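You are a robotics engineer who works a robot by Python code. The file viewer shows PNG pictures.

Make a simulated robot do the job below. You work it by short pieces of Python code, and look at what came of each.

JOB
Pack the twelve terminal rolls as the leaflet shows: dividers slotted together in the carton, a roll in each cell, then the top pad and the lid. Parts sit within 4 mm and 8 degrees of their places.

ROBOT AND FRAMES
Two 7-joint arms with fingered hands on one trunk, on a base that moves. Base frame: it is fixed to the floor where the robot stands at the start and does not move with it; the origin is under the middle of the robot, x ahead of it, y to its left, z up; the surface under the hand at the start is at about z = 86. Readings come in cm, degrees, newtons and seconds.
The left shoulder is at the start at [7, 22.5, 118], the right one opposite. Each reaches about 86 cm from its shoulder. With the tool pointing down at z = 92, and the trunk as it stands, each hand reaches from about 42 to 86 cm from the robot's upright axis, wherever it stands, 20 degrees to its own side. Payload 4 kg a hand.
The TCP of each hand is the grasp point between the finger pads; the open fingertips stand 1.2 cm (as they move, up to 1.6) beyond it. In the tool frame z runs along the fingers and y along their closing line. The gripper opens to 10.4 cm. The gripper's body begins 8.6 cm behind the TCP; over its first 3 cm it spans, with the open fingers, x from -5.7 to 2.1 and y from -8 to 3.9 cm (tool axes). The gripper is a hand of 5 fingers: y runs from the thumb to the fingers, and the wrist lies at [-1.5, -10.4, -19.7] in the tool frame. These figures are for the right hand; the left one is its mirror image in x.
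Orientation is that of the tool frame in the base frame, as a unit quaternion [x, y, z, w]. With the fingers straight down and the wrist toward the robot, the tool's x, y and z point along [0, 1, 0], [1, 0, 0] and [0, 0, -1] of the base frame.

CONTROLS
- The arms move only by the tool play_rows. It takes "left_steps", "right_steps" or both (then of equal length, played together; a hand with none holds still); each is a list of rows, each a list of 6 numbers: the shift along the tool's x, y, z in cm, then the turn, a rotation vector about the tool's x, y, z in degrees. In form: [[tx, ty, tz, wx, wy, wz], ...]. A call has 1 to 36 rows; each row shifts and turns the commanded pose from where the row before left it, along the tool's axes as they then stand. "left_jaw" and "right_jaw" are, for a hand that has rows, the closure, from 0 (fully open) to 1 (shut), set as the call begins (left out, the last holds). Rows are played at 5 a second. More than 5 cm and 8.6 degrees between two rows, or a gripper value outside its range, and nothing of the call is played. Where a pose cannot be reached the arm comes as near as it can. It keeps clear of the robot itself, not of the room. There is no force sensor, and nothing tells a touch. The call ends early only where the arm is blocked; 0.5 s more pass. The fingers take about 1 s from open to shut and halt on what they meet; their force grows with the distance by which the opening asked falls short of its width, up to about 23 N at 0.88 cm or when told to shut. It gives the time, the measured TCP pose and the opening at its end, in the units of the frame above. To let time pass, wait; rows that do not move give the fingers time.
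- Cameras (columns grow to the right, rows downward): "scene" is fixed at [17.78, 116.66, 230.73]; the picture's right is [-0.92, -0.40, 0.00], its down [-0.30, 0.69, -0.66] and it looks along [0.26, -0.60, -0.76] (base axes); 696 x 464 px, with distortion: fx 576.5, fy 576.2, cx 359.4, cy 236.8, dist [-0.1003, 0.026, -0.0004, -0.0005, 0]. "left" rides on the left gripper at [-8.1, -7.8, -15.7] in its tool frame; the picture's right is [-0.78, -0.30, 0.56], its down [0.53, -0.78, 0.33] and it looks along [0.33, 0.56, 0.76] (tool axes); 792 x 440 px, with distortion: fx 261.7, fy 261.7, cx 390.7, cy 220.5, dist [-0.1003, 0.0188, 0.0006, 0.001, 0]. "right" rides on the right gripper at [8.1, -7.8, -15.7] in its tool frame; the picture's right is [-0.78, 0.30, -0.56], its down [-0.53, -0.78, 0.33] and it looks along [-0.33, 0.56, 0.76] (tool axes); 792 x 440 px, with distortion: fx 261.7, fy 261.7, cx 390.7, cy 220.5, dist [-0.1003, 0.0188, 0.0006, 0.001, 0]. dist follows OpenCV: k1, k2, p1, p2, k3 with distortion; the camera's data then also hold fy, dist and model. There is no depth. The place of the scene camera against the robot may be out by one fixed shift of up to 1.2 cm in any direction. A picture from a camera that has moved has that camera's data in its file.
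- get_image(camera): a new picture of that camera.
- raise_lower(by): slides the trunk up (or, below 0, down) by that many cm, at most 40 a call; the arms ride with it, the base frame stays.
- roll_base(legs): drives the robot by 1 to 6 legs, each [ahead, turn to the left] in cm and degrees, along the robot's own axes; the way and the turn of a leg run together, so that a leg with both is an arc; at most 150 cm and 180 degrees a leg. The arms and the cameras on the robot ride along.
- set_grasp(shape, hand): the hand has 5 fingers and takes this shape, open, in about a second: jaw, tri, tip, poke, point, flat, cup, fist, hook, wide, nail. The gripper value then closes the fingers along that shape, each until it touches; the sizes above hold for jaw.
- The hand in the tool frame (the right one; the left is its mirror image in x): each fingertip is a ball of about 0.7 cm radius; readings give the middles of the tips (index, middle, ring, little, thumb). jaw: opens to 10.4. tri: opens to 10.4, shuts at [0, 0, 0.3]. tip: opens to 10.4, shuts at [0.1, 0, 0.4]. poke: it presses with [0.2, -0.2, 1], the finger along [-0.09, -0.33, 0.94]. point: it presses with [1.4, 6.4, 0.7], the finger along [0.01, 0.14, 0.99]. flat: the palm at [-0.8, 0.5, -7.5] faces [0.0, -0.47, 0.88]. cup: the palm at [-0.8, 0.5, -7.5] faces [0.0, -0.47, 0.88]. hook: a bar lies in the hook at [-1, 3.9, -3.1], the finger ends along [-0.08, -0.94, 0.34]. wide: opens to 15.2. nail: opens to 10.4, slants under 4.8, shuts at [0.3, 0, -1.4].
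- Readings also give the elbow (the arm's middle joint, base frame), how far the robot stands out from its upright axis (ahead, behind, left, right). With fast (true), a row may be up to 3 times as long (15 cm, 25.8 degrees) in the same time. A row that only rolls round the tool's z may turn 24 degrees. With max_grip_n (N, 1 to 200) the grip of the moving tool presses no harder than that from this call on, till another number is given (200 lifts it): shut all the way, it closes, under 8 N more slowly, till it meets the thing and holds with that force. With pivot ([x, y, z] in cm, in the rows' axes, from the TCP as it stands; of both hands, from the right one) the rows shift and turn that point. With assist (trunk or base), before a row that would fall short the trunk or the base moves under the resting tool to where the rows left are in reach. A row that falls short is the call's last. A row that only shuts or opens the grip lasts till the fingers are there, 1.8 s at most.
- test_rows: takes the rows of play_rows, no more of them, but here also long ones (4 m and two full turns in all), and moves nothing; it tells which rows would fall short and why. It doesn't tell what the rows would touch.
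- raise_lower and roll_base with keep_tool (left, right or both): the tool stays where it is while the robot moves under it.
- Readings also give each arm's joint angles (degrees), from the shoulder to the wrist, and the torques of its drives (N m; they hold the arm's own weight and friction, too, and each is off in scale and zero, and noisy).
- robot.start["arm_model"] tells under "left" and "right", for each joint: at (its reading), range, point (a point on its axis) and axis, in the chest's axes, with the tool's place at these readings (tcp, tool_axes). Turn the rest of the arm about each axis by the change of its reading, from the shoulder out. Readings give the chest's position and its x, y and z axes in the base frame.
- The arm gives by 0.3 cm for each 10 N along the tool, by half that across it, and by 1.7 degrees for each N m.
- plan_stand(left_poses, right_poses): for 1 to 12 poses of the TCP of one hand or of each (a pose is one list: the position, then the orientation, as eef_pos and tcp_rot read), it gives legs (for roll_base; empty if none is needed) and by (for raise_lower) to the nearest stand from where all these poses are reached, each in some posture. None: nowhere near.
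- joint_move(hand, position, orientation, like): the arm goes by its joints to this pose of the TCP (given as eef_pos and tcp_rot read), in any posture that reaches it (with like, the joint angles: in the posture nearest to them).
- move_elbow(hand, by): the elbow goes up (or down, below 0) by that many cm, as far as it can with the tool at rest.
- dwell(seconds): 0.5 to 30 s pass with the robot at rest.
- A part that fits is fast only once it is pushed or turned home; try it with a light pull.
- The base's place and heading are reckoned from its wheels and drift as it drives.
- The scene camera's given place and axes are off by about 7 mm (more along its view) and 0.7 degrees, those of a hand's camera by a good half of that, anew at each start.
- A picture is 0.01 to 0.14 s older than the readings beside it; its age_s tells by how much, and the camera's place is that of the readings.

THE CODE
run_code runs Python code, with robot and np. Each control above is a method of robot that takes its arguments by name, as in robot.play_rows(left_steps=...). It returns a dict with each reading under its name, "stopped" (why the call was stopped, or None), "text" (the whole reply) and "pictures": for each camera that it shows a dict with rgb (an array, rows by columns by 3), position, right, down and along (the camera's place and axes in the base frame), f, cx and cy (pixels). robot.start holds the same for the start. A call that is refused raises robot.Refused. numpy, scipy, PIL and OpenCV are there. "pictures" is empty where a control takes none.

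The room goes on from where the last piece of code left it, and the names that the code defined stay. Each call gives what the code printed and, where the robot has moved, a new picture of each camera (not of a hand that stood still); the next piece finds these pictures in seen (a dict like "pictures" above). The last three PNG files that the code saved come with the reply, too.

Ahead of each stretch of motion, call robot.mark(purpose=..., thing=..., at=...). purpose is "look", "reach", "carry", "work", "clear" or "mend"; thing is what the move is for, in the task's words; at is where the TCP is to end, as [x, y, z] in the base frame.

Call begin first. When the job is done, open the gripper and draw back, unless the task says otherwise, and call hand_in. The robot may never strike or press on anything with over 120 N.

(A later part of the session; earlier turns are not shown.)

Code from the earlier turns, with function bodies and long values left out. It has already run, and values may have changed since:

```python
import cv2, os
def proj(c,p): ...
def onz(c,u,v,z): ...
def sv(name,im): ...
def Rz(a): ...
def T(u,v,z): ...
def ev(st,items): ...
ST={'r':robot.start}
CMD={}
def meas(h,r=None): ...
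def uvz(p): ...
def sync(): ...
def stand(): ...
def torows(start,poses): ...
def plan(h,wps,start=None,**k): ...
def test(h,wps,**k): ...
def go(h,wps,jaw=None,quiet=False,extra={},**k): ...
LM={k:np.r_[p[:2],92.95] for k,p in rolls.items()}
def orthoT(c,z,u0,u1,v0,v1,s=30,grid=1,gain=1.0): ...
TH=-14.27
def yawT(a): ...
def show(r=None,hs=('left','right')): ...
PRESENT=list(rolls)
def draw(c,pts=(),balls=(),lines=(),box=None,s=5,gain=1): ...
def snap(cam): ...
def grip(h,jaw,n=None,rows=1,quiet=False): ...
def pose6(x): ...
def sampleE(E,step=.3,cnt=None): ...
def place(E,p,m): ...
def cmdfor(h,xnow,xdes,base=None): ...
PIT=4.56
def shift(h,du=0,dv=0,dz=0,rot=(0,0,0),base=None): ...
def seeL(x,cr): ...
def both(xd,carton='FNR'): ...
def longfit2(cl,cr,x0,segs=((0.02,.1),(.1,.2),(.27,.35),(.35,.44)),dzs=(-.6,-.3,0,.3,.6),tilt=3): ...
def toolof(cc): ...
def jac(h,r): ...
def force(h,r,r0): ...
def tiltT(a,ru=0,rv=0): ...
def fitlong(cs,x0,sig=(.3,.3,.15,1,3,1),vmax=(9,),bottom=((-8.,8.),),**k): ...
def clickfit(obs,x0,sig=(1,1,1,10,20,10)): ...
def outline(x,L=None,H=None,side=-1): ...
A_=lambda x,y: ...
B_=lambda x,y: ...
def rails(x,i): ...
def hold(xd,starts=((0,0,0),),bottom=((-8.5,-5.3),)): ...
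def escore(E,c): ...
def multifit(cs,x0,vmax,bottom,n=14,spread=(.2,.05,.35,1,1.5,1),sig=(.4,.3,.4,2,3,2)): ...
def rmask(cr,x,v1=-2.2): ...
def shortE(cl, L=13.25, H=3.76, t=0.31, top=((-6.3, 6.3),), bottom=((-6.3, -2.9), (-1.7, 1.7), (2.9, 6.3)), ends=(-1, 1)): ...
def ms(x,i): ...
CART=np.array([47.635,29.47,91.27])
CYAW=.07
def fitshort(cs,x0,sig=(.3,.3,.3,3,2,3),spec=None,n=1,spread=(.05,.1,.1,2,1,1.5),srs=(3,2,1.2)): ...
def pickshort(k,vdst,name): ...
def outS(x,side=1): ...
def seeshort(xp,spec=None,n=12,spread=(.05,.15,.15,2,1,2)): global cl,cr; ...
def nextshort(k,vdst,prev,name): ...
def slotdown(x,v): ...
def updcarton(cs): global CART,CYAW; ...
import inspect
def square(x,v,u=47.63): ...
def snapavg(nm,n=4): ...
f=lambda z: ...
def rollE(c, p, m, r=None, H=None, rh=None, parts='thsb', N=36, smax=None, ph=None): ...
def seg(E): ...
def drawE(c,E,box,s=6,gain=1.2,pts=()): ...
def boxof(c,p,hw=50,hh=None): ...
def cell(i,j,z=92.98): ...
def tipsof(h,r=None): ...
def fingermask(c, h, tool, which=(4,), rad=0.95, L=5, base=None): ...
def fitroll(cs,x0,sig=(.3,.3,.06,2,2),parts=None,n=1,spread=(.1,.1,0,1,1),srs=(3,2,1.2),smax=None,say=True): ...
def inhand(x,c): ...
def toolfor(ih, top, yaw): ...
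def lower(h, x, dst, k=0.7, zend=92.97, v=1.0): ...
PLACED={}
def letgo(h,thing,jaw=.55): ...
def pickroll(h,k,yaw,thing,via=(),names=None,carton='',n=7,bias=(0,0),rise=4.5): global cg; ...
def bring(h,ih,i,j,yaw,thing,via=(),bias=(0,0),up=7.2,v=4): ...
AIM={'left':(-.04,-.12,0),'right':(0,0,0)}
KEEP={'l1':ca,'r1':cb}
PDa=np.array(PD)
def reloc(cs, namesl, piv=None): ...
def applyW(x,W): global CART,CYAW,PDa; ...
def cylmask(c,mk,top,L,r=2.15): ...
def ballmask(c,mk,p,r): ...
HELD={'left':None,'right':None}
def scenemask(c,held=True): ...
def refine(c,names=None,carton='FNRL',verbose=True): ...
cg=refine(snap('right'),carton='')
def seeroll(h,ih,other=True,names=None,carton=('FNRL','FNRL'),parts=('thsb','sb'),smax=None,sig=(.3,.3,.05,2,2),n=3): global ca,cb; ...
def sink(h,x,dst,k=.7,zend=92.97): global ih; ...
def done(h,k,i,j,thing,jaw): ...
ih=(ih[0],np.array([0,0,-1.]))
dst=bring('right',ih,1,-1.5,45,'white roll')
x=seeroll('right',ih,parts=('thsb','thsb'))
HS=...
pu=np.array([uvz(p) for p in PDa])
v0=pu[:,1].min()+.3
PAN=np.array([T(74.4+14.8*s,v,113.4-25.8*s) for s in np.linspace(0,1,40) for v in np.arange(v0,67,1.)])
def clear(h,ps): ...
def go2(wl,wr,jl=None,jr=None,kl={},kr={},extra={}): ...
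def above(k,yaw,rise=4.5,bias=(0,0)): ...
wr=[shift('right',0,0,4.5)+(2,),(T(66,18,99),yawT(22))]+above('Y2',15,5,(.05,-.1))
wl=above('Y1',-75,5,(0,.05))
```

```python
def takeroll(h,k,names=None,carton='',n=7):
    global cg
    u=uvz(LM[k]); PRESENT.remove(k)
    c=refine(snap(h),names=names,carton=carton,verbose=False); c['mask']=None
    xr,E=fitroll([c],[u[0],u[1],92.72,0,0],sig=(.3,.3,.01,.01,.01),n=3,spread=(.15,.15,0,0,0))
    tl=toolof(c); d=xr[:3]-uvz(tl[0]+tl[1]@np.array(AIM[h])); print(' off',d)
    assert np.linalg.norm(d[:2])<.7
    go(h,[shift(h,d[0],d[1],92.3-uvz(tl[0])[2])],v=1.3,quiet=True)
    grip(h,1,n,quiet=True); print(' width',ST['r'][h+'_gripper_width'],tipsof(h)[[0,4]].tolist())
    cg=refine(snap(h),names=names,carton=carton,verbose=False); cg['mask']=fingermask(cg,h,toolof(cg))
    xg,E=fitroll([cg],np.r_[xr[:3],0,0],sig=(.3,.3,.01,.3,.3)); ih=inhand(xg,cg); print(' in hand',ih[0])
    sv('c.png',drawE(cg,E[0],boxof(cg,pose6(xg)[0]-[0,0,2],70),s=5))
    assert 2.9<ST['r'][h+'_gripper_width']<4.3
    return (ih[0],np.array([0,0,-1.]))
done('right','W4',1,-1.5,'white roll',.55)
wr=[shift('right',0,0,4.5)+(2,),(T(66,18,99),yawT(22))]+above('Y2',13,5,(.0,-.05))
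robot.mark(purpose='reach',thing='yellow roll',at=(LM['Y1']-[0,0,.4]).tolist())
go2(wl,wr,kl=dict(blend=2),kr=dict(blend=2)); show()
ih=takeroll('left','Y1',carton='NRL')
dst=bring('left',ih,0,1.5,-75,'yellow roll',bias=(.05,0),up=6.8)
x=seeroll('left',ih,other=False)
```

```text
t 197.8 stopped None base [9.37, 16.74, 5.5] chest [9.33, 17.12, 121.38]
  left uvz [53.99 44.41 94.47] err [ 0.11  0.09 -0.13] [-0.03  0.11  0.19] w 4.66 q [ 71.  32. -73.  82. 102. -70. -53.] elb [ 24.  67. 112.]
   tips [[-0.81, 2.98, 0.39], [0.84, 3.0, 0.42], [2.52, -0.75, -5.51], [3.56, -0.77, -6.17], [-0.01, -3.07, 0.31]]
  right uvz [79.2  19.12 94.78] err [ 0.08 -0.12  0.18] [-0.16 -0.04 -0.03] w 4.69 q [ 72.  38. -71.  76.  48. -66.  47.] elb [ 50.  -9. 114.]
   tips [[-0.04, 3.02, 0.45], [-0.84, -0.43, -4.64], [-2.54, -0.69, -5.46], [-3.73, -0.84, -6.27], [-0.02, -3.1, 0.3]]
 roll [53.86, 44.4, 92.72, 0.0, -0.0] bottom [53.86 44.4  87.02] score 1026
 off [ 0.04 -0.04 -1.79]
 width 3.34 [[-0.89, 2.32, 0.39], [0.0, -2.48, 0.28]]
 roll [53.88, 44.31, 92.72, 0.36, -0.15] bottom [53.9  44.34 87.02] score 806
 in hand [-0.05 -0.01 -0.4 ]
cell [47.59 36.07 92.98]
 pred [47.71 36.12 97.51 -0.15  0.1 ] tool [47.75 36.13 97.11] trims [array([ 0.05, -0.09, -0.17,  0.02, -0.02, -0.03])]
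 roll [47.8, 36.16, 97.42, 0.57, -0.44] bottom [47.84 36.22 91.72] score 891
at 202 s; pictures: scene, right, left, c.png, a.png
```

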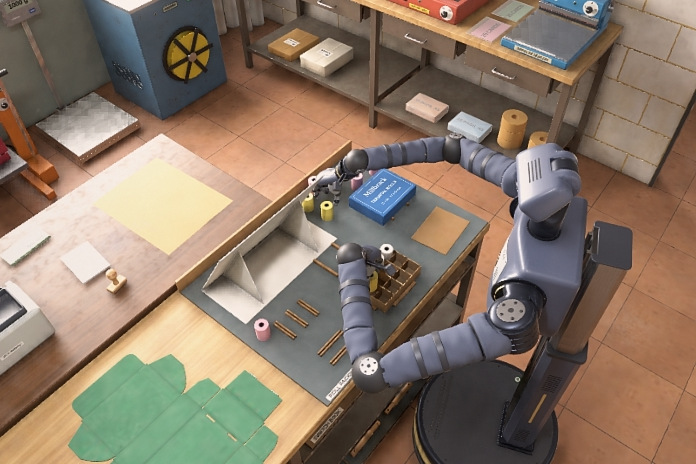

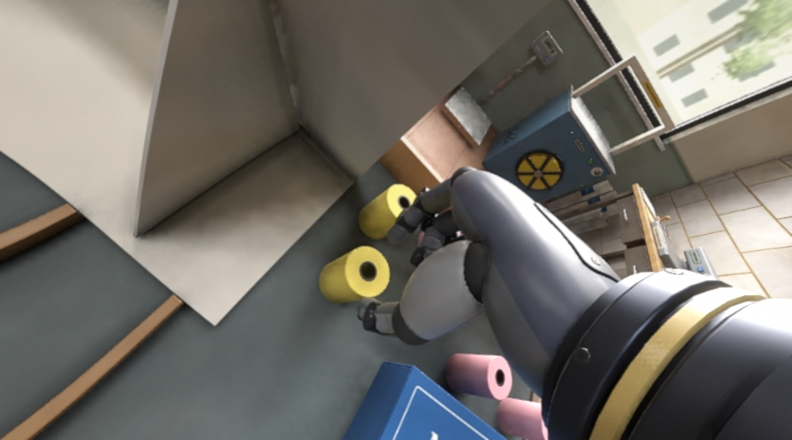

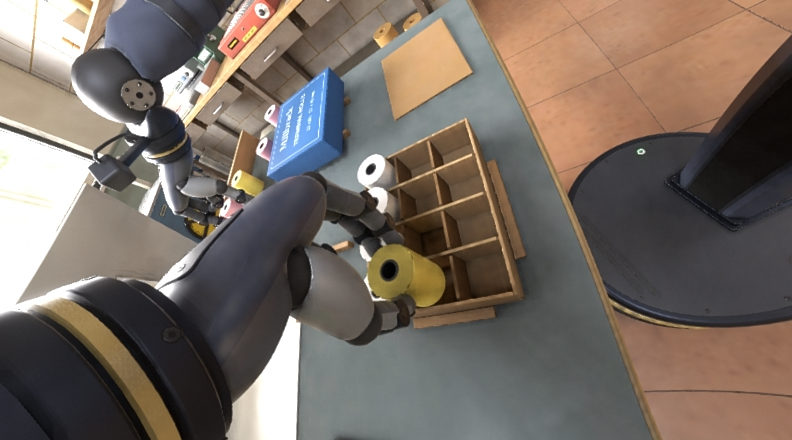

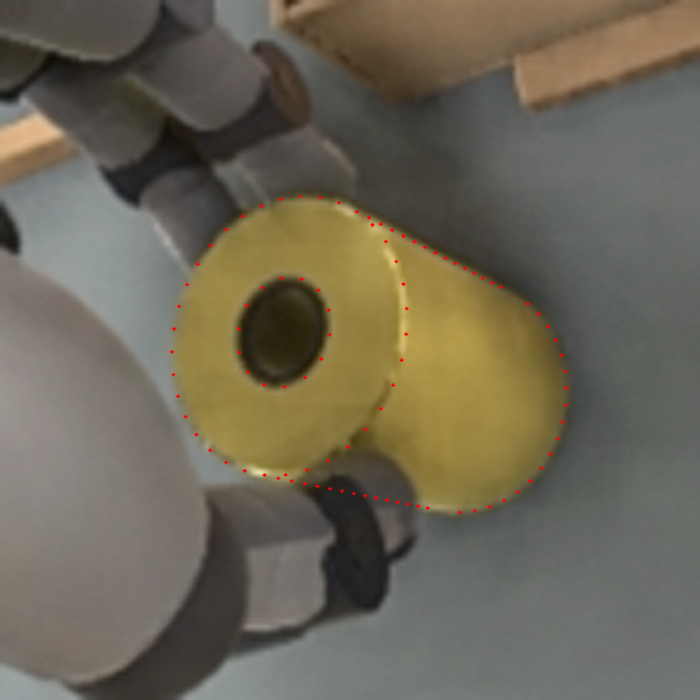

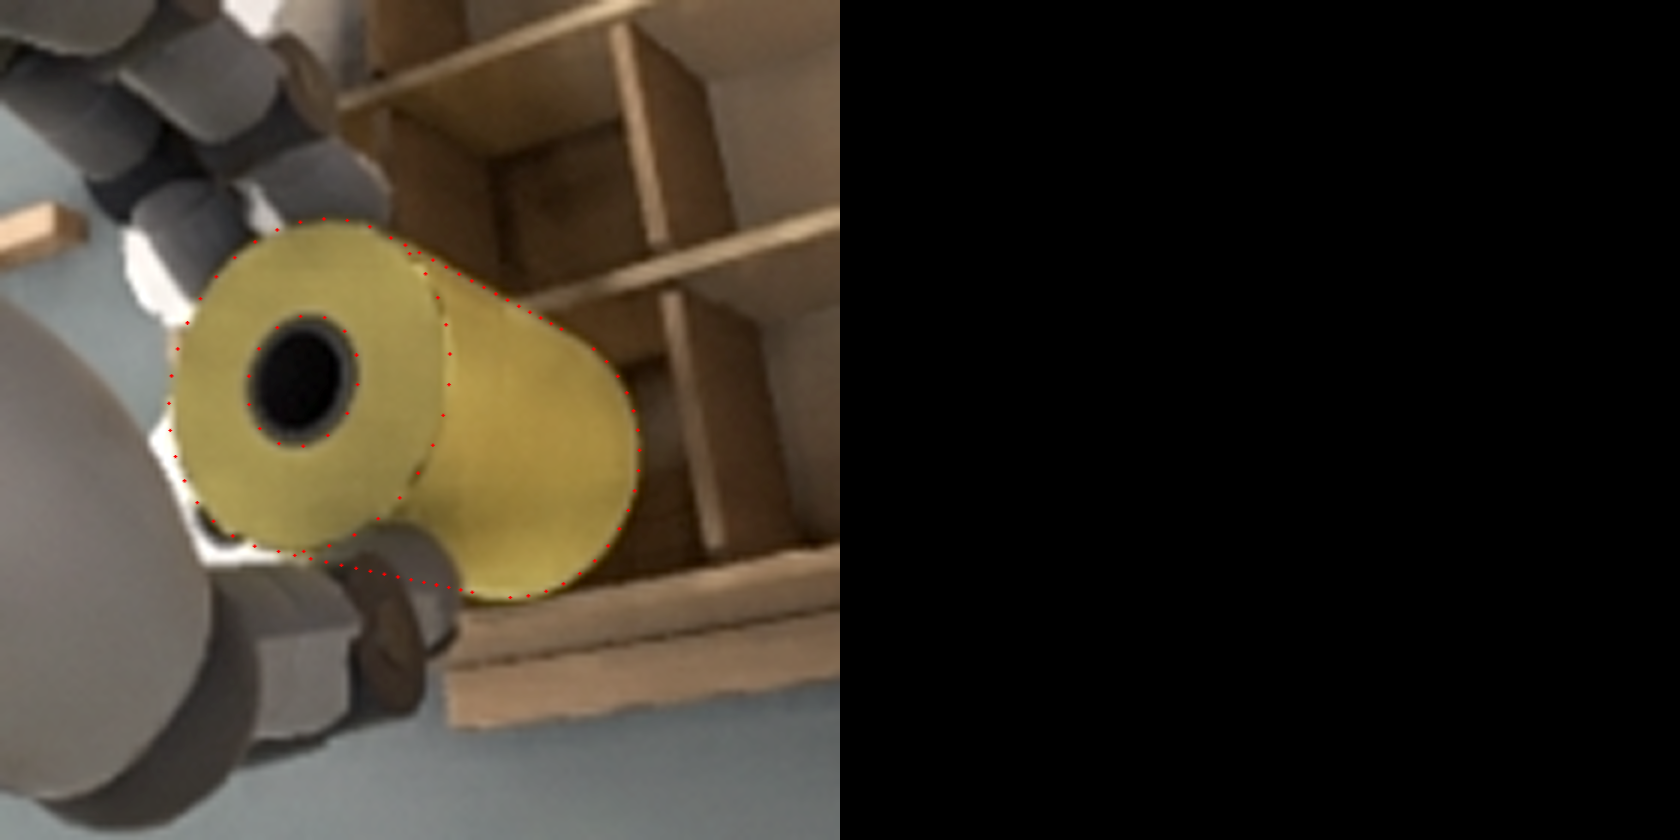

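```python
def gridlines(c,verbose=True):
    # offsets of the visible divider tops from their nominal places, per cell side
    c=scenemask(dict(c)); p,m=pose6(np.r_[CART[:2],91.04,0,0,CYAW]); out={}
    segs=[('L%+d c%+.1f'%(s,j),0,s*2.28,j*PIT) for s in (-1,1) for j in (-1.5,-.5,.5,1.5)]+[('S%+d r%+d'%(s,i),1,s*PIT,i*PIT) for s in (-1,0,1) for i in (-1,0,1)]
    for nm,ax,a,b in segs:
        n=np.zeros(3); n[ax]=1; d=np.zeros(3); d[1-ax]=1; best=[]
        for off in np.arange(-.3,.301,.02):
            E=place([(n*(a+off+s*.15)+d*(b-1.6),n*(a+off+s*.15)+d*(b+1.6),-s*n) for s in (-1,1)],p,m); Pm,Dm,Pl,cn=sampleE(E,.25)
            uv=proj(c,Pm); H,W=c['rgb'].shape[:2]
            if uv.min()<3 or uv[:,0].max()>W-4 or uv[:,1].max()>H-4: best=[]; break
            ok=c['mask'][uv[:,1].astype(int),uv[:,0].astype(int)]==0
            if ok.mean()<.5: best=[]; break
            g=lambda P:cv2.remap(c['rgb'][...,0].astype(np.float32),*[proj(c,P)[:,k].astype(np.float32)[None] for k in (0,1)],cv2.INTER_CUBIC)[0]
            best.append(((g(Pm+Pl*.06)-g(Pm-Pl*.06))[ok].mean(),off))
        if best and max(best)[0]>6: out[nm]=round(float(max(best)[1]),2)
    if verbose: print(out)
    return out
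gridlines(ca); gridlines(KEEP['r4']); gridlines(KEEP['l4'])
sv('a.png',orthoT(ca,91.04,40,55,19,40,50,1,1.2))
```

```text
{'L-1 c-1.5': 0.06, 'L-1 c-0.5': 0.04, 'L-1 c+0.5': 0.04, 'L-1 c+1.5': 0.02, 'L+1 c-0.5': 0.02, 'S-1 r-1': -0.04, 'S-1 r+0': -0.06, 'S+0 r-1': -0.04, 'S+0 r+0': -0.04, 'S+1 r-1': -0.08}
{'L-1 c-1.5': 0.08, 'L-1 c-0.5': 0.06, 'L-1 c+0.5': 0.06, 'L-1 c+1.5': 0.04, 'L+1 c-1.5': 0.04, 'L+1 c-0.5': 0.04, 'L+1 c+0.5': 0.04, 'S-1 r-1': 0.02, 'S-1 r+0': -0.02, 'S+0 r-1': 0.0, 'S+0 r+0': 0.0, 'S+1 r-1': -0.04, 'S+1 r+0': 0.02}
{'L-1 c-1.5': 0.04, 'L-1 c-0.5': 0.04, 'L-1 c+0.5': 0.02, 'L-1 c+1.5': 0.0, 'S-1 r-1': -0.06, 'S-1 r+0': -0.08, 'S+0 r-1': -0.08, 'S+1 r-1': -0.1}
at 202 s; pictures: a.png
```

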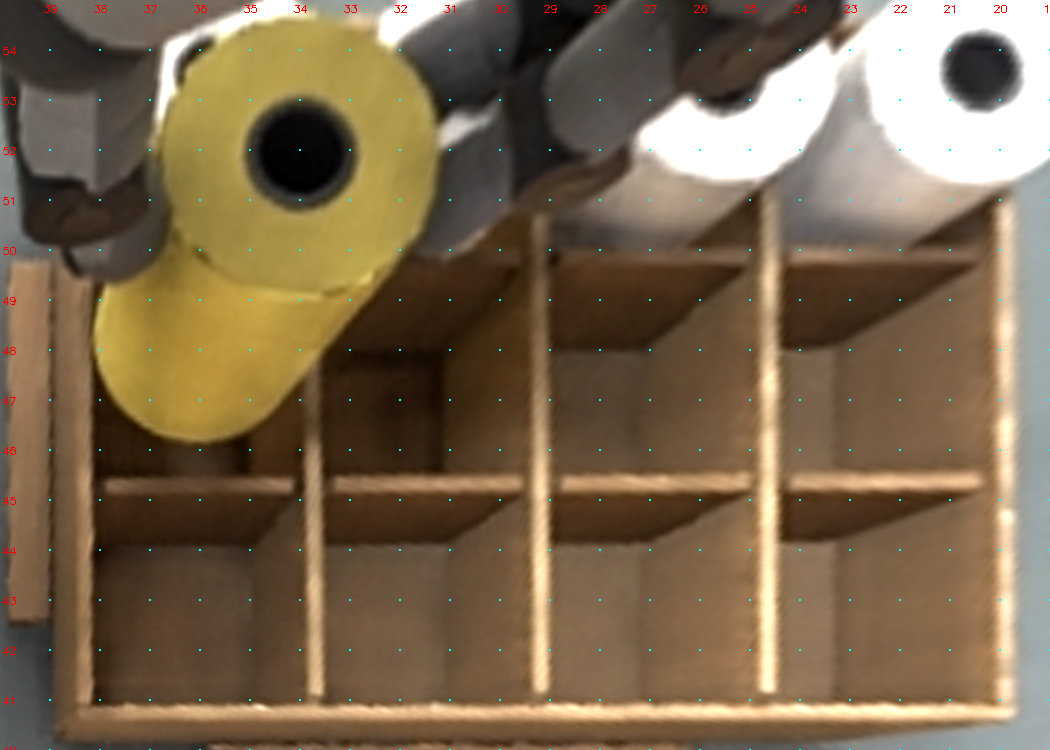

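```python
def nudge(h,x,dst,z=97.15,k=.7):
    xd=np.r_[0,0,0,x[3]*(1-k),x[4]*(1-k),0]; up=Rz(-TH)@pose6(xd)[1][:,2]; xd[:3]=np.r_[dst[:2],z-5.7]+up*5.7
    go(h,[cmdfor(h,x,xd)],v=.25,quiet=True)
def foot(x): p,m=pose6(x); return uvz(p-m[:,2]*5.7)
dst=np.array([47.6,36.05,92.98])
ih=inhand(x,ca); nudge('left',x,dst,z=97.2)
x=seeroll('left',ih,other=False)
if np.abs(foot(x)-dst)[:2].max()<.14:
    ih=inhand(x,ca); lower('left',x,dst); xs=seeroll('left',ih,other=False,parts=('th',),sig=(.3,.3,.05,.3,.3))
```

```text
pred [47.54 36.01 97.16  0.28 -0.07] tool [47.49 35.97 96.85] trims [array([-0.01, -0.03, -0.  ,  0.01,  0.07, -0.08])]
 roll [47.54, 36.0, 97.15, 0.43, -0.2] bottom [47.56 36.05 91.45] score 926
t 204.6 stopped None base [9.37, 16.74, 5.5] chest [9.33, 17.13, 121.35]
  left uvz [47.64 36.08 92.65] err [ 0.21  0.1  -0.06] [-0.2  -0.21  0.19] w 3.3 q [ 68.  34. -77. 101.  93. -62. -35.] elb [ 23.  67. 111.]
   tips [[-0.89, 2.32, 0.39], [0.74, 2.27, 0.29], [2.51, -0.4, -6.47], [3.75, -0.52, -6.95], [-0.05, -2.61, 0.31]]
  F [ 1.    0.66 -1.1 ]
 pred [47.53 36.15 92.91  0.11 -0.38] tool [47.49 36.11 92.61] trims [array([ 0.1 ,  0.  , -0.03, -0.09, -0.04, -0.02])]
 roll [47.54, 36.11, 92.84, 0.19, -0.24] bottom [47.56 36.13 87.14] score 666
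at 205 s; pictures: scene, left, a.png
```

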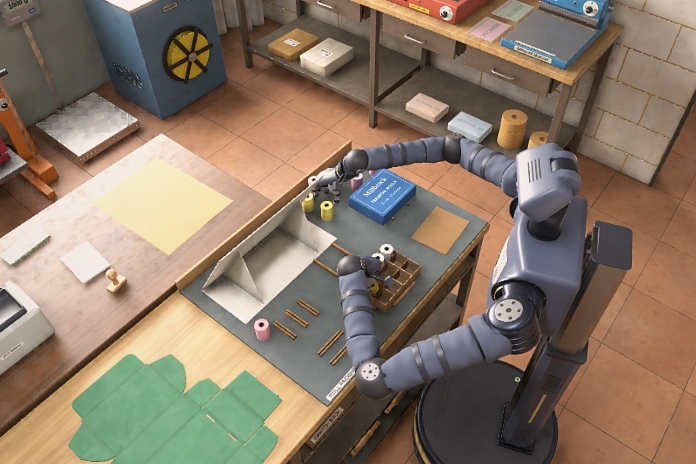

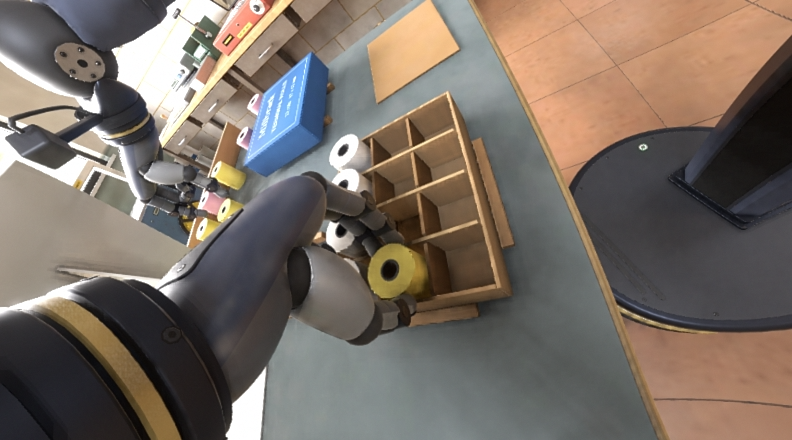

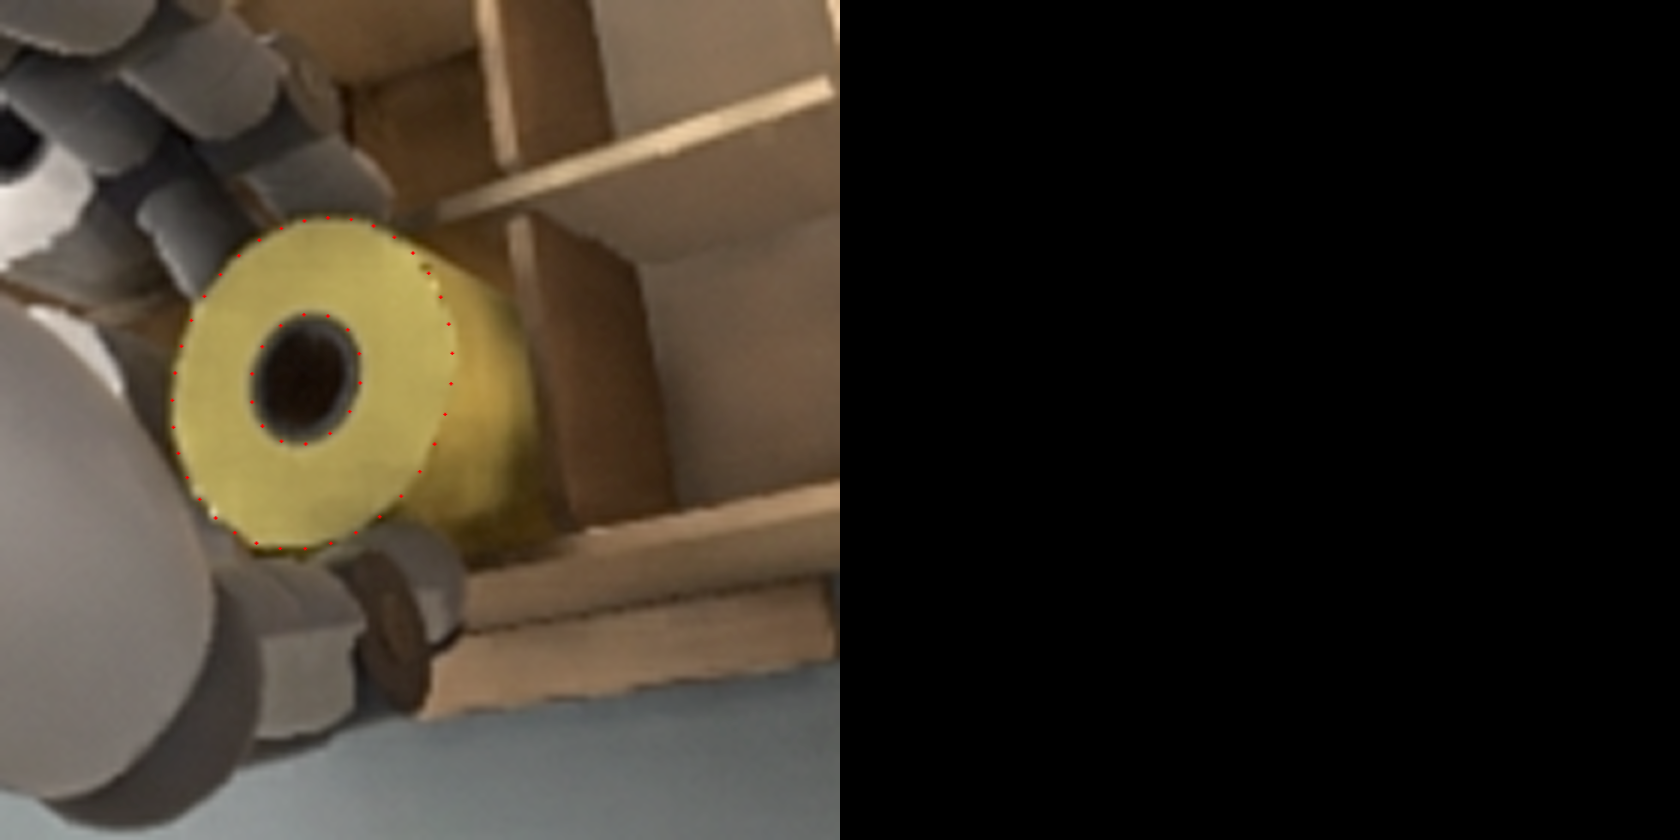

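```python
def lower(h,x,dst,k=.7,zend=92.97,v=1.0):
    b0=CMD[h]; late=np.array([-.02,.08]) if h=='right' else np.array([.0,-.03])
    def f(z,e=0):
        xd=np.r_[0,0,0,x[3]*(1-k),x[4]*(1-k),0]; up=Rz(-TH)@pose6(xd)[1][:,2]
        xd[:3]=np.r_[np.array(dst[:2])+e*late,z-5.7]+up*5.7; return cmdfor(h,x,xd,base=b0)
    r0=ST['r']
    go(h,[f(x[2]-.12)+(.2,),f(96.3,.5)+(.55,),f(93.5,1)+(v,),f(zend,1)+(.55,)],blend=0,quiet=True,ease=False)
    p,m=meas(h); print('  t',ST['r']['t'],'err',Rz(-TH)@(p-CMD[h][0]),'F',force(h,ST['r'],r0))
def bringwp(h,ih,i,j,yaw,via=(),bias=(0,0),up=7.2):
    dst=cell(i,j); hov=toolfor(ih,np.r_[dst[0]-bias[0],dst[1]-bias[1],97.4],yaw)
    return [shift(h,0,0,1)+(1.2,),shift(h,0,0,up+1.2)]+list(via)+[(hov[0]+[0,0,3.9],hov[1]),(hov[0]+[0,0,1.7],hov[1],1.8),hov+(1.2,)],dst,hov
def bring(h,ih,i,j,yaw,thing,via=(),bias=(0,0),up=7.2,v=4):
    wp,dst,hov=bringwp(h,ih,i,j,yaw,via,bias,up)
    cl_=clear(h,plan(h,wp,blend=1.8,n=60)); print('stand clearance',cl_); assert cl_[0]>1
    robot.mark(purpose='carry',thing=thing,at=(hov[0]-[0,0,4.5]).tolist())
    go(h,wp,blend=1.8,quiet=True,v=v)
    print('cell',dst); return dst
done('left','Y1',0,1.5,'yellow roll',.55)
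robot.mark(purpose='clear',thing='yellow roll',at=T(54,55,102).tolist())
go('left',[shift('left',0,0,4.5)+(2,),(T(54,55,102),yawT(-72))],blend=2.5,quiet=True)
robot.mark(purpose='reach',thing='yellow roll',at=(LM['Y2']-[0,0,.4]).tolist())
ih=takeroll('right','Y2')
dst=bring('right',ih,0,.5,45,'yellow roll',via=[(T(67,19.8,101),yawT(24))],bias=(.02,0))
x=seeroll('right',ih,parts=('thsb','thsb'))
```

```text
roll [79.08, 19.23, 92.72, 0.0, 0.0] bottom [79.08 19.23 87.02] score 1199
 off [-0.05  0.19 -2.09]
 width 3.76 [[-0.03, 2.33, 0.34], [0.03, -2.45, 0.27]]
 roll [79.17, 19.22, 92.72, 0.04, -0.02] bottom [79.17 19.22 87.02] score 810
 in hand [ 0.04 -0.11 -0.54]
stand clearance (1.0, 16, 60, (0.9, 3.4, -8))
Traceback (most recent call last):
  File "code104", line 23, in <module>
    dst=bring('right',ih,0,.5,45,'yellow roll',via=[(T(67,19.8,101),yawT(24))],bias=(.02,0))
  File "code104", line 14, in bring
    cl_=clear(h,plan(h,wp,blend=1.8,n=60)); print('stand clearance',cl_); assert cl_[0]>1
                                                                                 ^^^^^^^^
AssertionError
at 211 s; pictures: scene, right, left, c.png
```

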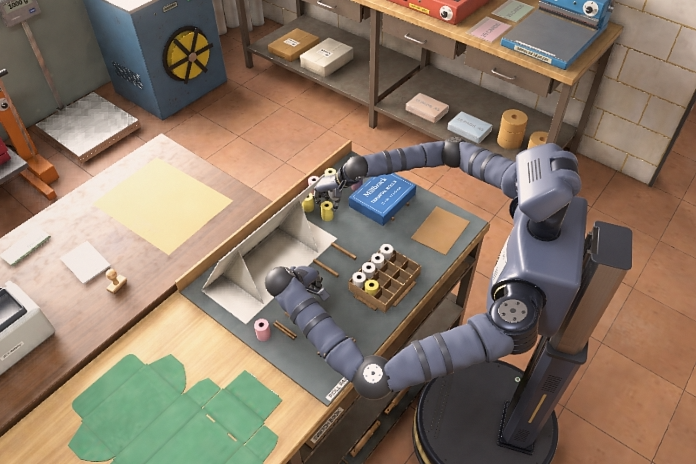

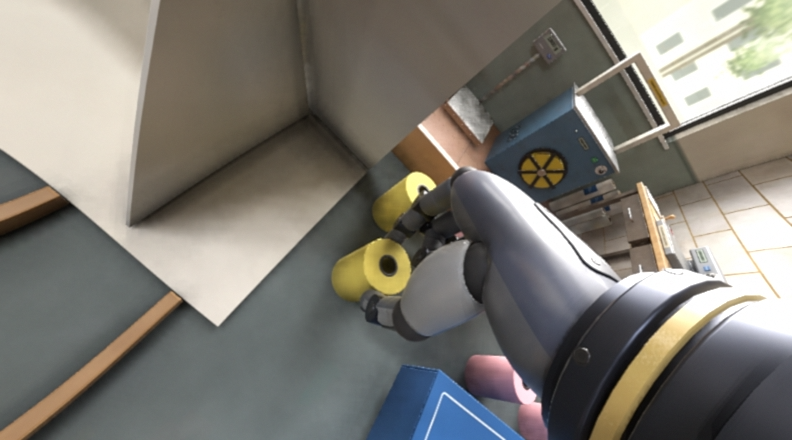

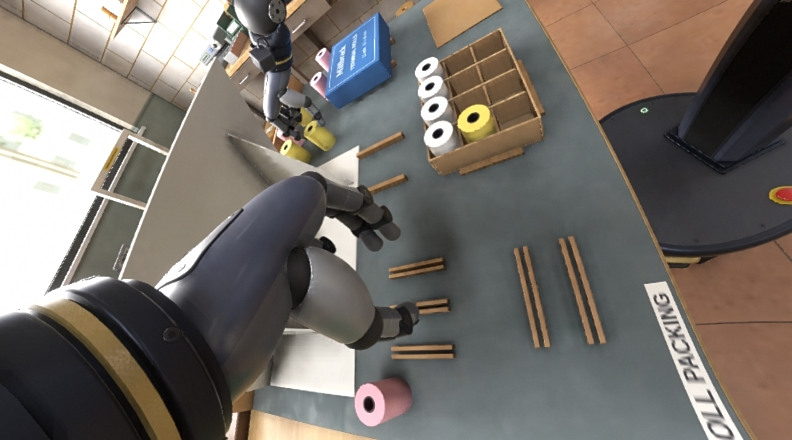

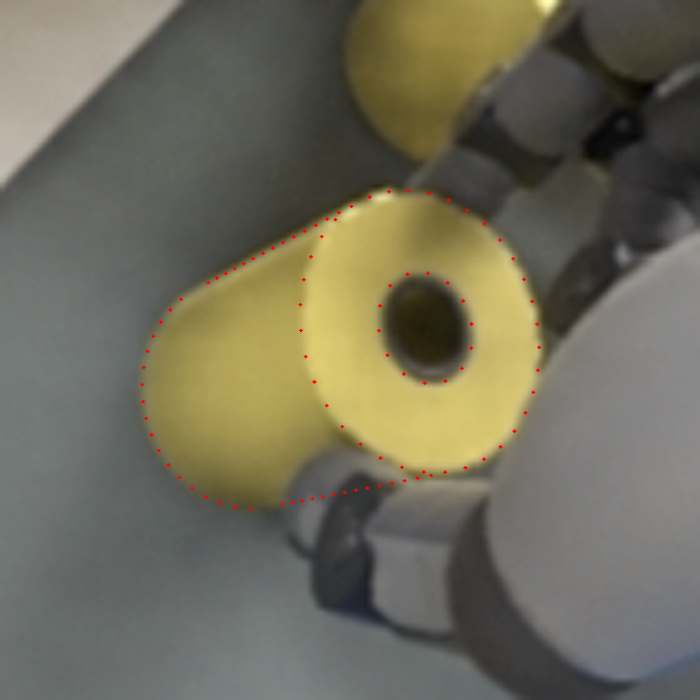

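```python
def bringwp(h,ih,i,j,yaw,via=(),bias=(0,0),up=7.2,slant=(0,0)):
    dst=cell(i,j); hov=toolfor(ih,np.r_[dst[0]-bias[0],dst[1]-bias[1],97.4],yaw)
    return [shift(h,0,0,1)+(1.2,),shift(h,slant[0],slant[1],up+1.2)]+list(via)+[(hov[0]+[0,0,3.9],hov[1]),(hov[0]+[0,0,1.7],hov[1],1.8),hov+(1.2,)],dst,hov
def bring(h,ih,i,j,yaw,thing,via=(),bias=(0,0),up=7.2,v=4,slant=(0,0),blend=1.8):
    wp,dst,hov=bringwp(h,ih,i,j,yaw,via,bias,up,slant)
    cl_=clear(h,plan(h,wp,blend=blend,n=60)); print('stand clearance',cl_); assert cl_[0]>1
    robot.mark(purpose='carry',thing=thing,at=(hov[0]-[0,0,4.5]).tolist())
    go(h,wp,blend=blend,quiet=True,v=v)
    print('cell',dst); return dst
dst=bring('right',ih,0,.5,45,'yellow roll',via=[(T(66,19.2,101),yawT(22))],bias=(.02,0),slant=(-4,-1.5),up=6.5)
x=seeroll('right',ih,parts=('thsb','thsb'))
```

```text
stand clearance (1.4, 0, 60, (0.9, 3.4, -8))
cell [47.59 31.51 92.98]
 pred [47.65 31.51 97.54 -0.02 -0.  ] tool [47.76 31.56 97.  ] trims [array([ 0.03, -0.05, -0.04, -0.01,  0.05,  0.02]), array([ 0.02, -0.1 , -0.08, -0.01,  0.04,  0.06])]
 roll [47.69, 31.54, 97.45, -0.05, 0.62] bottom [47.63 31.53 91.75] score 1001
 roll [47.61, 31.52, 97.58, 0.18, 0.18] bottom [47.59 31.53 91.88] score 1747
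at 214 s; pictures: scene, right, a.png
```

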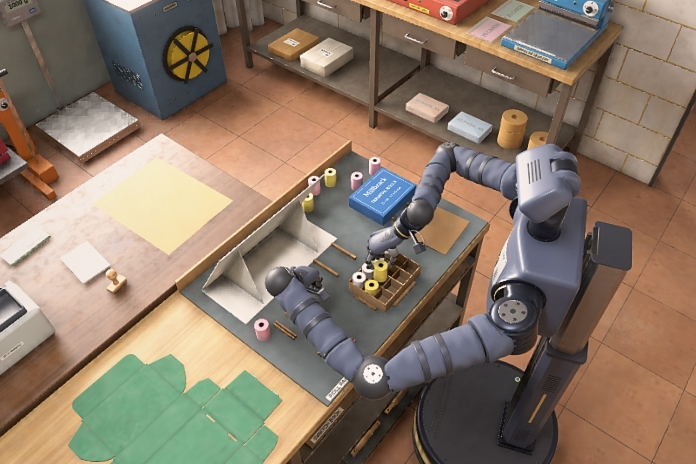

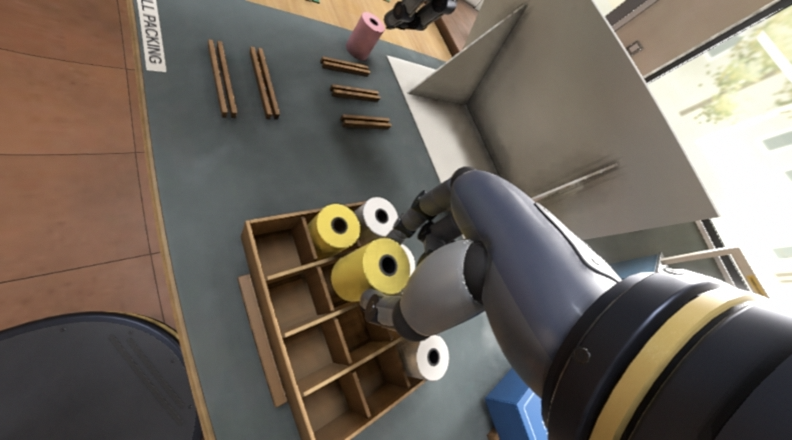

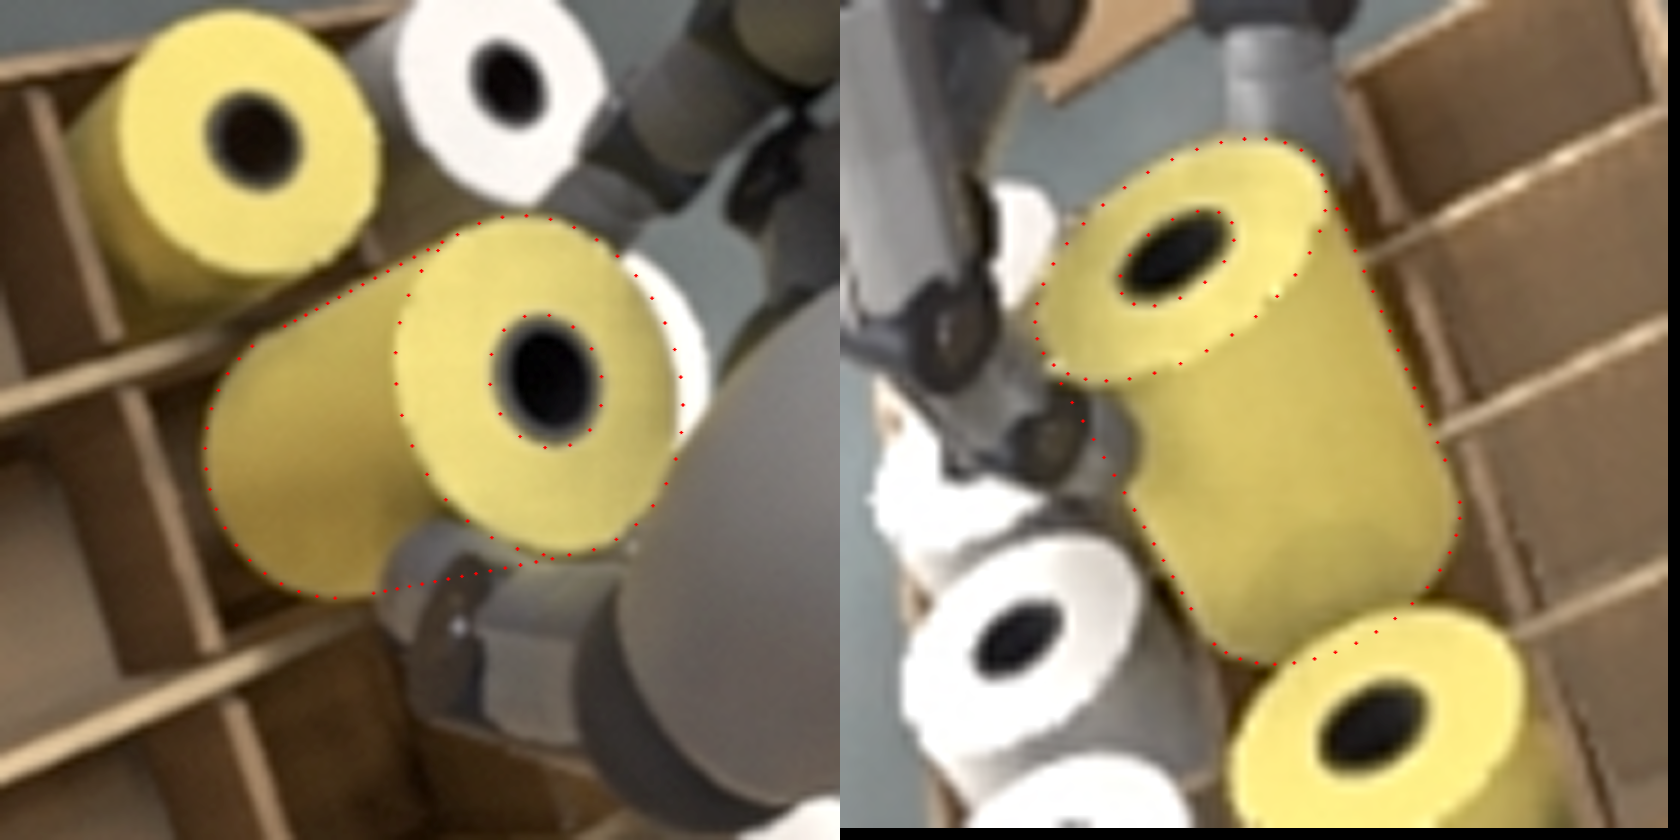

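```python
xs=sink('right',x,[47.6,31.5],zend=93.0)
```

```text
t 216.3 err [ 0.04 -0.15  0.17] F [2.26 1.69 1.62]
 pred [47.58 31.46 93.   -0.09 -0.06] tool [47.73 31.5  92.41] trims [array([ 0.02, -0.01,  0.  ,  0.02,  0.  , -0.04]), array([ 0.01, -0.07, -0.08, -0.  ,  0.06,  0.05])]
 roll [47.63, 31.46, 92.96, -0.91, 0.78] bottom [47.55 31.37 87.26] score 1238
at 216 s; pictures: scene, right, a.png
```

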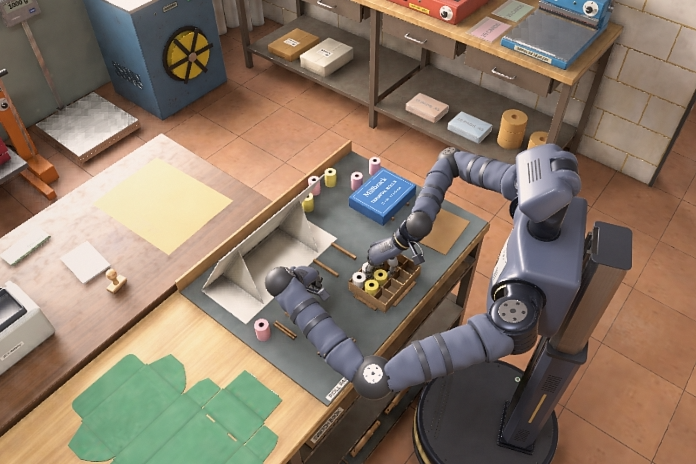

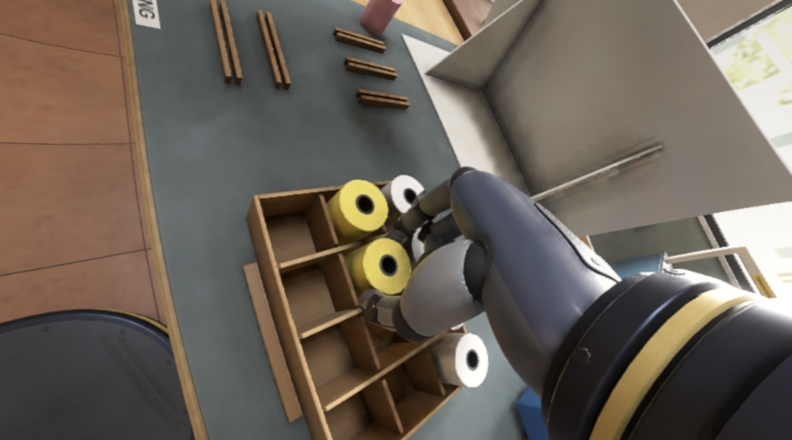

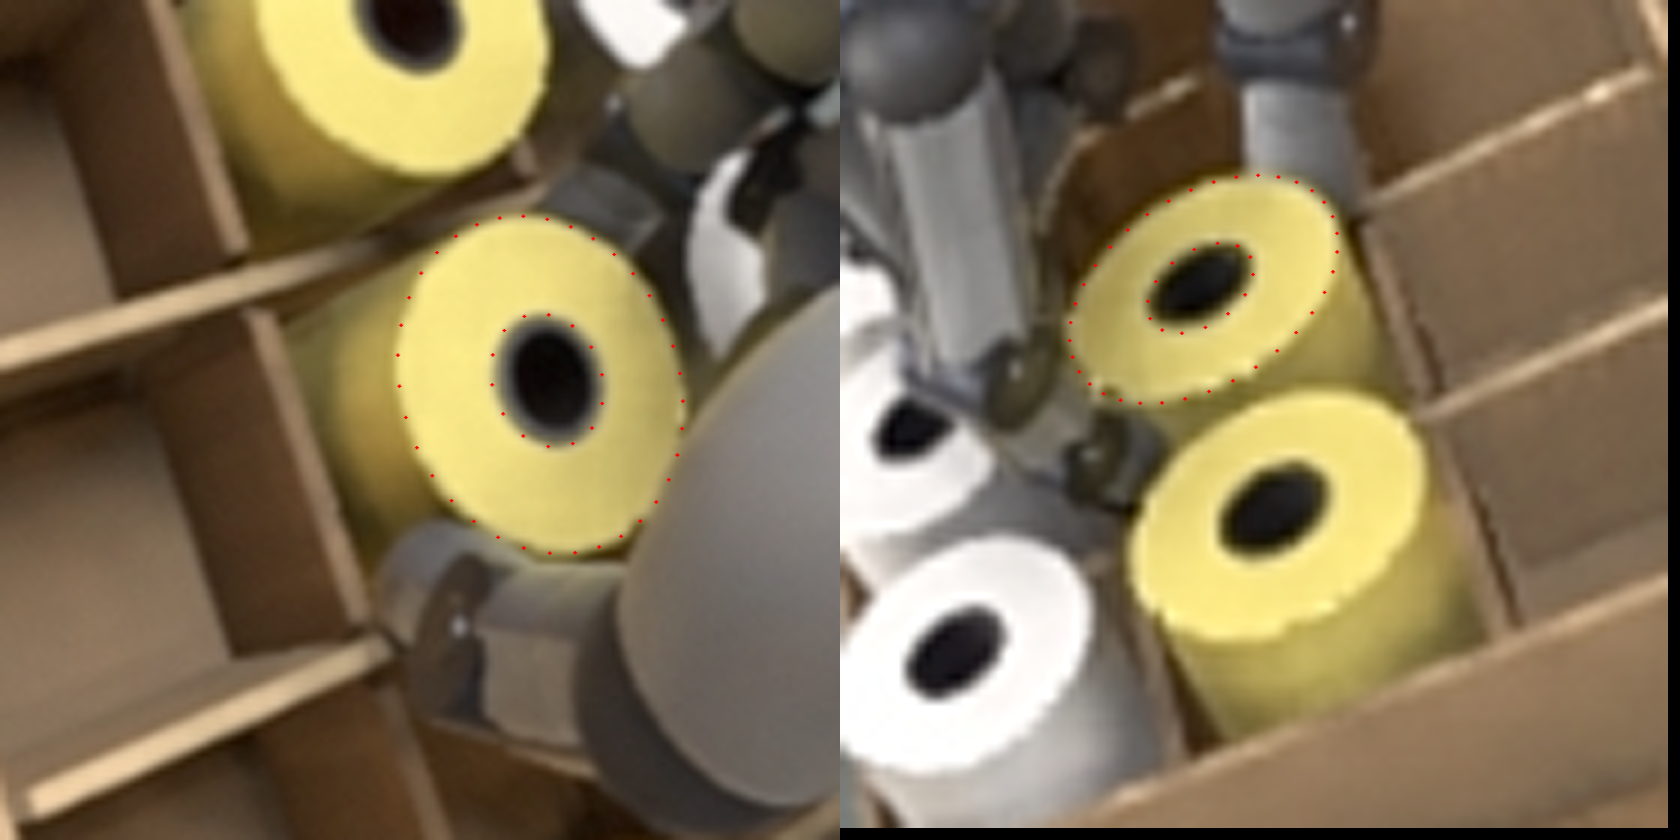

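```python
wr=[shift('right',0,0,4.5)+(2,),(T(66,18,99.5),yawT(48)),(T(82,14.5,98.5),yawT(53))]+above('Y3',53,4.5,(.0,-.05))
print(clear('right',plan('right',wr,blend=2,n=70)))
r=test('right',wr+[(LM['Y3']-[0,0,.5],yawT(53))],blend=2)
ev(stand(),[('Y3','right',LM['Y3']-[0,0,.4],yawT(y)) for y in (45,50,55)])
# the bench's back rail, for the far pink roll later
c=KEEP['l3']; sv('a.png',draw(cg,box=(330,120,480,240),s=6)); 
```

```text
(1.9, 69, 70, (0, 0, 4))
17 rows: every row is in reach
right fingertips at the last pose, as now bent (base frame): [[91.2, -0.7, 92.1], [89.7, -2.9, 98.3], [90.6, -4.5, 99.0], [91.2, -5.4, 99.5], [87.4, -3.7, 92.1]]
  Y3             r e=0.01 [ 73.  18. -44.  25.  65. -57. -30.] elbow uvz [ 51.   2. 113.]
  Y3             r e=0.04 [ 76.  15. -40.  16.  66. -58. -42.] elbow uvz [ 51.   4. 115.]
  Y3             r e=0.48 [ 79.  13. -37.   8.  68. -59. -52.] elbow uvz [ 51.   5. 116.]
at 216 s; pictures: scene, a.png
```

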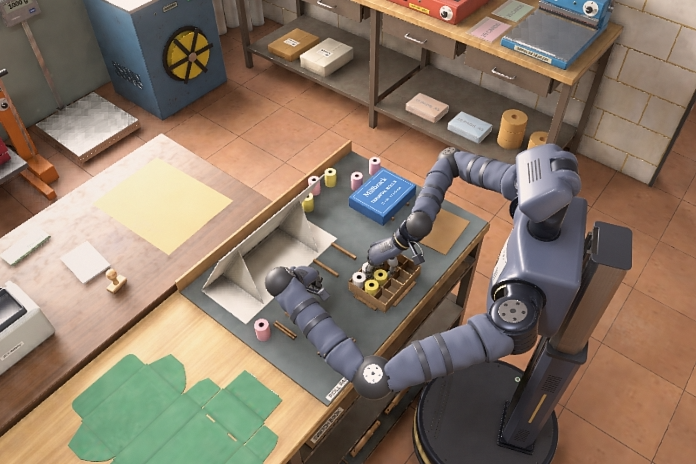

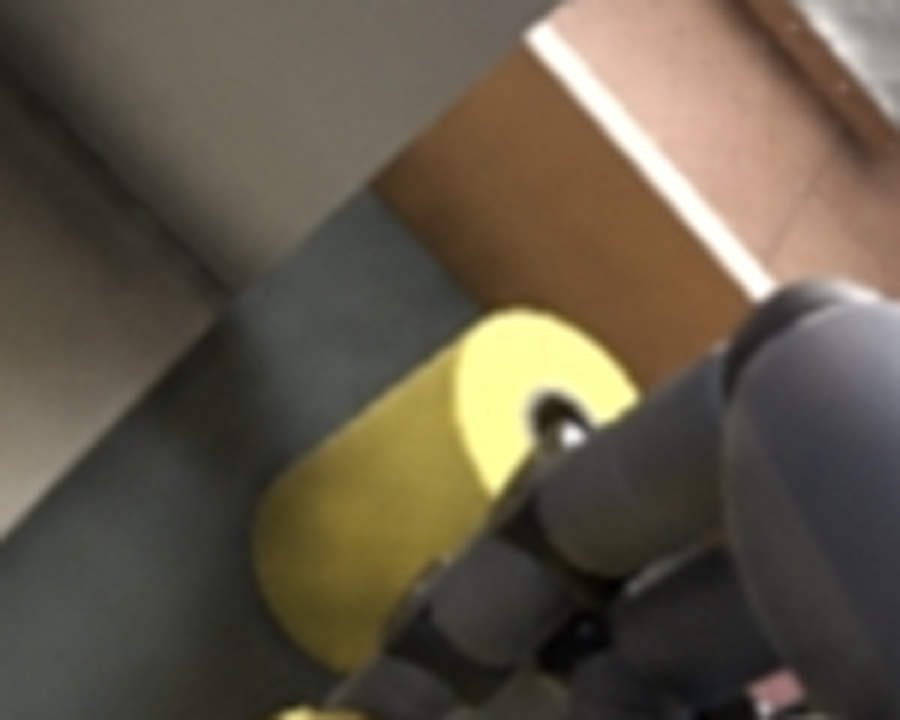

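```python
for px in ((372,186),(480,305)):
    print('rail foot',uvz(onz(cg,(330+px[0]/6,120+px[1]/6),87.0)))
ub=uvz(onz(cg,(330+372/6,120+186/6),87.0))[0]
for px in ((528,38),(752,297)):
    a=uvz(onz(cg,(330+px[0]/6,120+px[1]/6),87.0)); o=uvz(cg['position']); print('rail top',o+(a-o)*(ub-o[0])/(a[0]-o[0]))
wr=[shift('right',0,0,4.5)+(2,),(T(66,18,99.5),yawT(47)),(T(82,14.5,98.5),yawT(48))]+above('Y3',48,4.5,(.0,-.05))
print(clear('right',plan('right',wr,blend=2,n=70)))
done('right','Y2',0,.5,'yellow roll',.58)
robot.mark(purpose='reach',thing='yellow roll',at=(LM['Y3']-[0,0,.4]).tolist())
go('right',wr,blend=2)
sv('b.png',draw(snap('left'),box=(200,0,400,200),s=5,gain=1.2))
```

```text
Traceback (most recent call last):
  File "code108", line 2, in <module>
    print('rail foot',uvz(onz(cg,(330+px[0]/6,120+px[1]/6),87.0)))
                          ~~~^^^^^^^^^^^^^^^^^^^^^^^^^^^^^^^^^^^
TypeError: onz() missing 1 required positional argument: 'z'
at 216 s; pictures: none, as the robot has not moved
```

```python
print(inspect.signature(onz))
for px in ((372,186),(480,305)):
    print('rail foot',uvz(onz(cg,330+px[0]/6,120+px[1]/6,87.0)))
ub=uvz(onz(cg,330+372/6,120+186/6,87.0))[0]
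for px in ((528,38),(752,297)):
    a=uvz(onz(cg,330+px[0]/6,120+px[1]/6,87.0)); o=uvz(cg['position']); print('rail top',o+(a-o)*(ub-o[0])/(a[0]-o[0]))
wr=[shift('right',0,0,4.5)+(2,),(T(66,18,99.5),yawT(47)),(T(82,14.5,98.5),yawT(48))]+above('Y3',48,4.5,(.0,-.05))
print(clear('right',plan('right',wr,blend=2,n=70)))
done('right','Y2',0,.5,'yellow roll',.58)
robot.mark(purpose='reach',thing='yellow roll',at=(LM['Y3']-[0,0,.4]).tolist())
go('right',wr,blend=2)
sv('b.png',draw(snap('left'),box=(200,0,400,200),s=5,gain=1.2))
```

```text
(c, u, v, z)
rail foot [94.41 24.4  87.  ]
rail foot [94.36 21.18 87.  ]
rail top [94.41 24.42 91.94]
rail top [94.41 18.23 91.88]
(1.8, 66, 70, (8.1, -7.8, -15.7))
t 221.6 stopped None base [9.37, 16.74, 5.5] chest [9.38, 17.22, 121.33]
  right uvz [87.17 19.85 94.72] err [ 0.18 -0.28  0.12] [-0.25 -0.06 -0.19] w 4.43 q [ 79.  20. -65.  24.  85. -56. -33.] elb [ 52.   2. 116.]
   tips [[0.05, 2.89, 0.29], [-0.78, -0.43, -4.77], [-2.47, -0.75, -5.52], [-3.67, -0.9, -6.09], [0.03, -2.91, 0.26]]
at 222 s; pictures: scene, right, b.png
```

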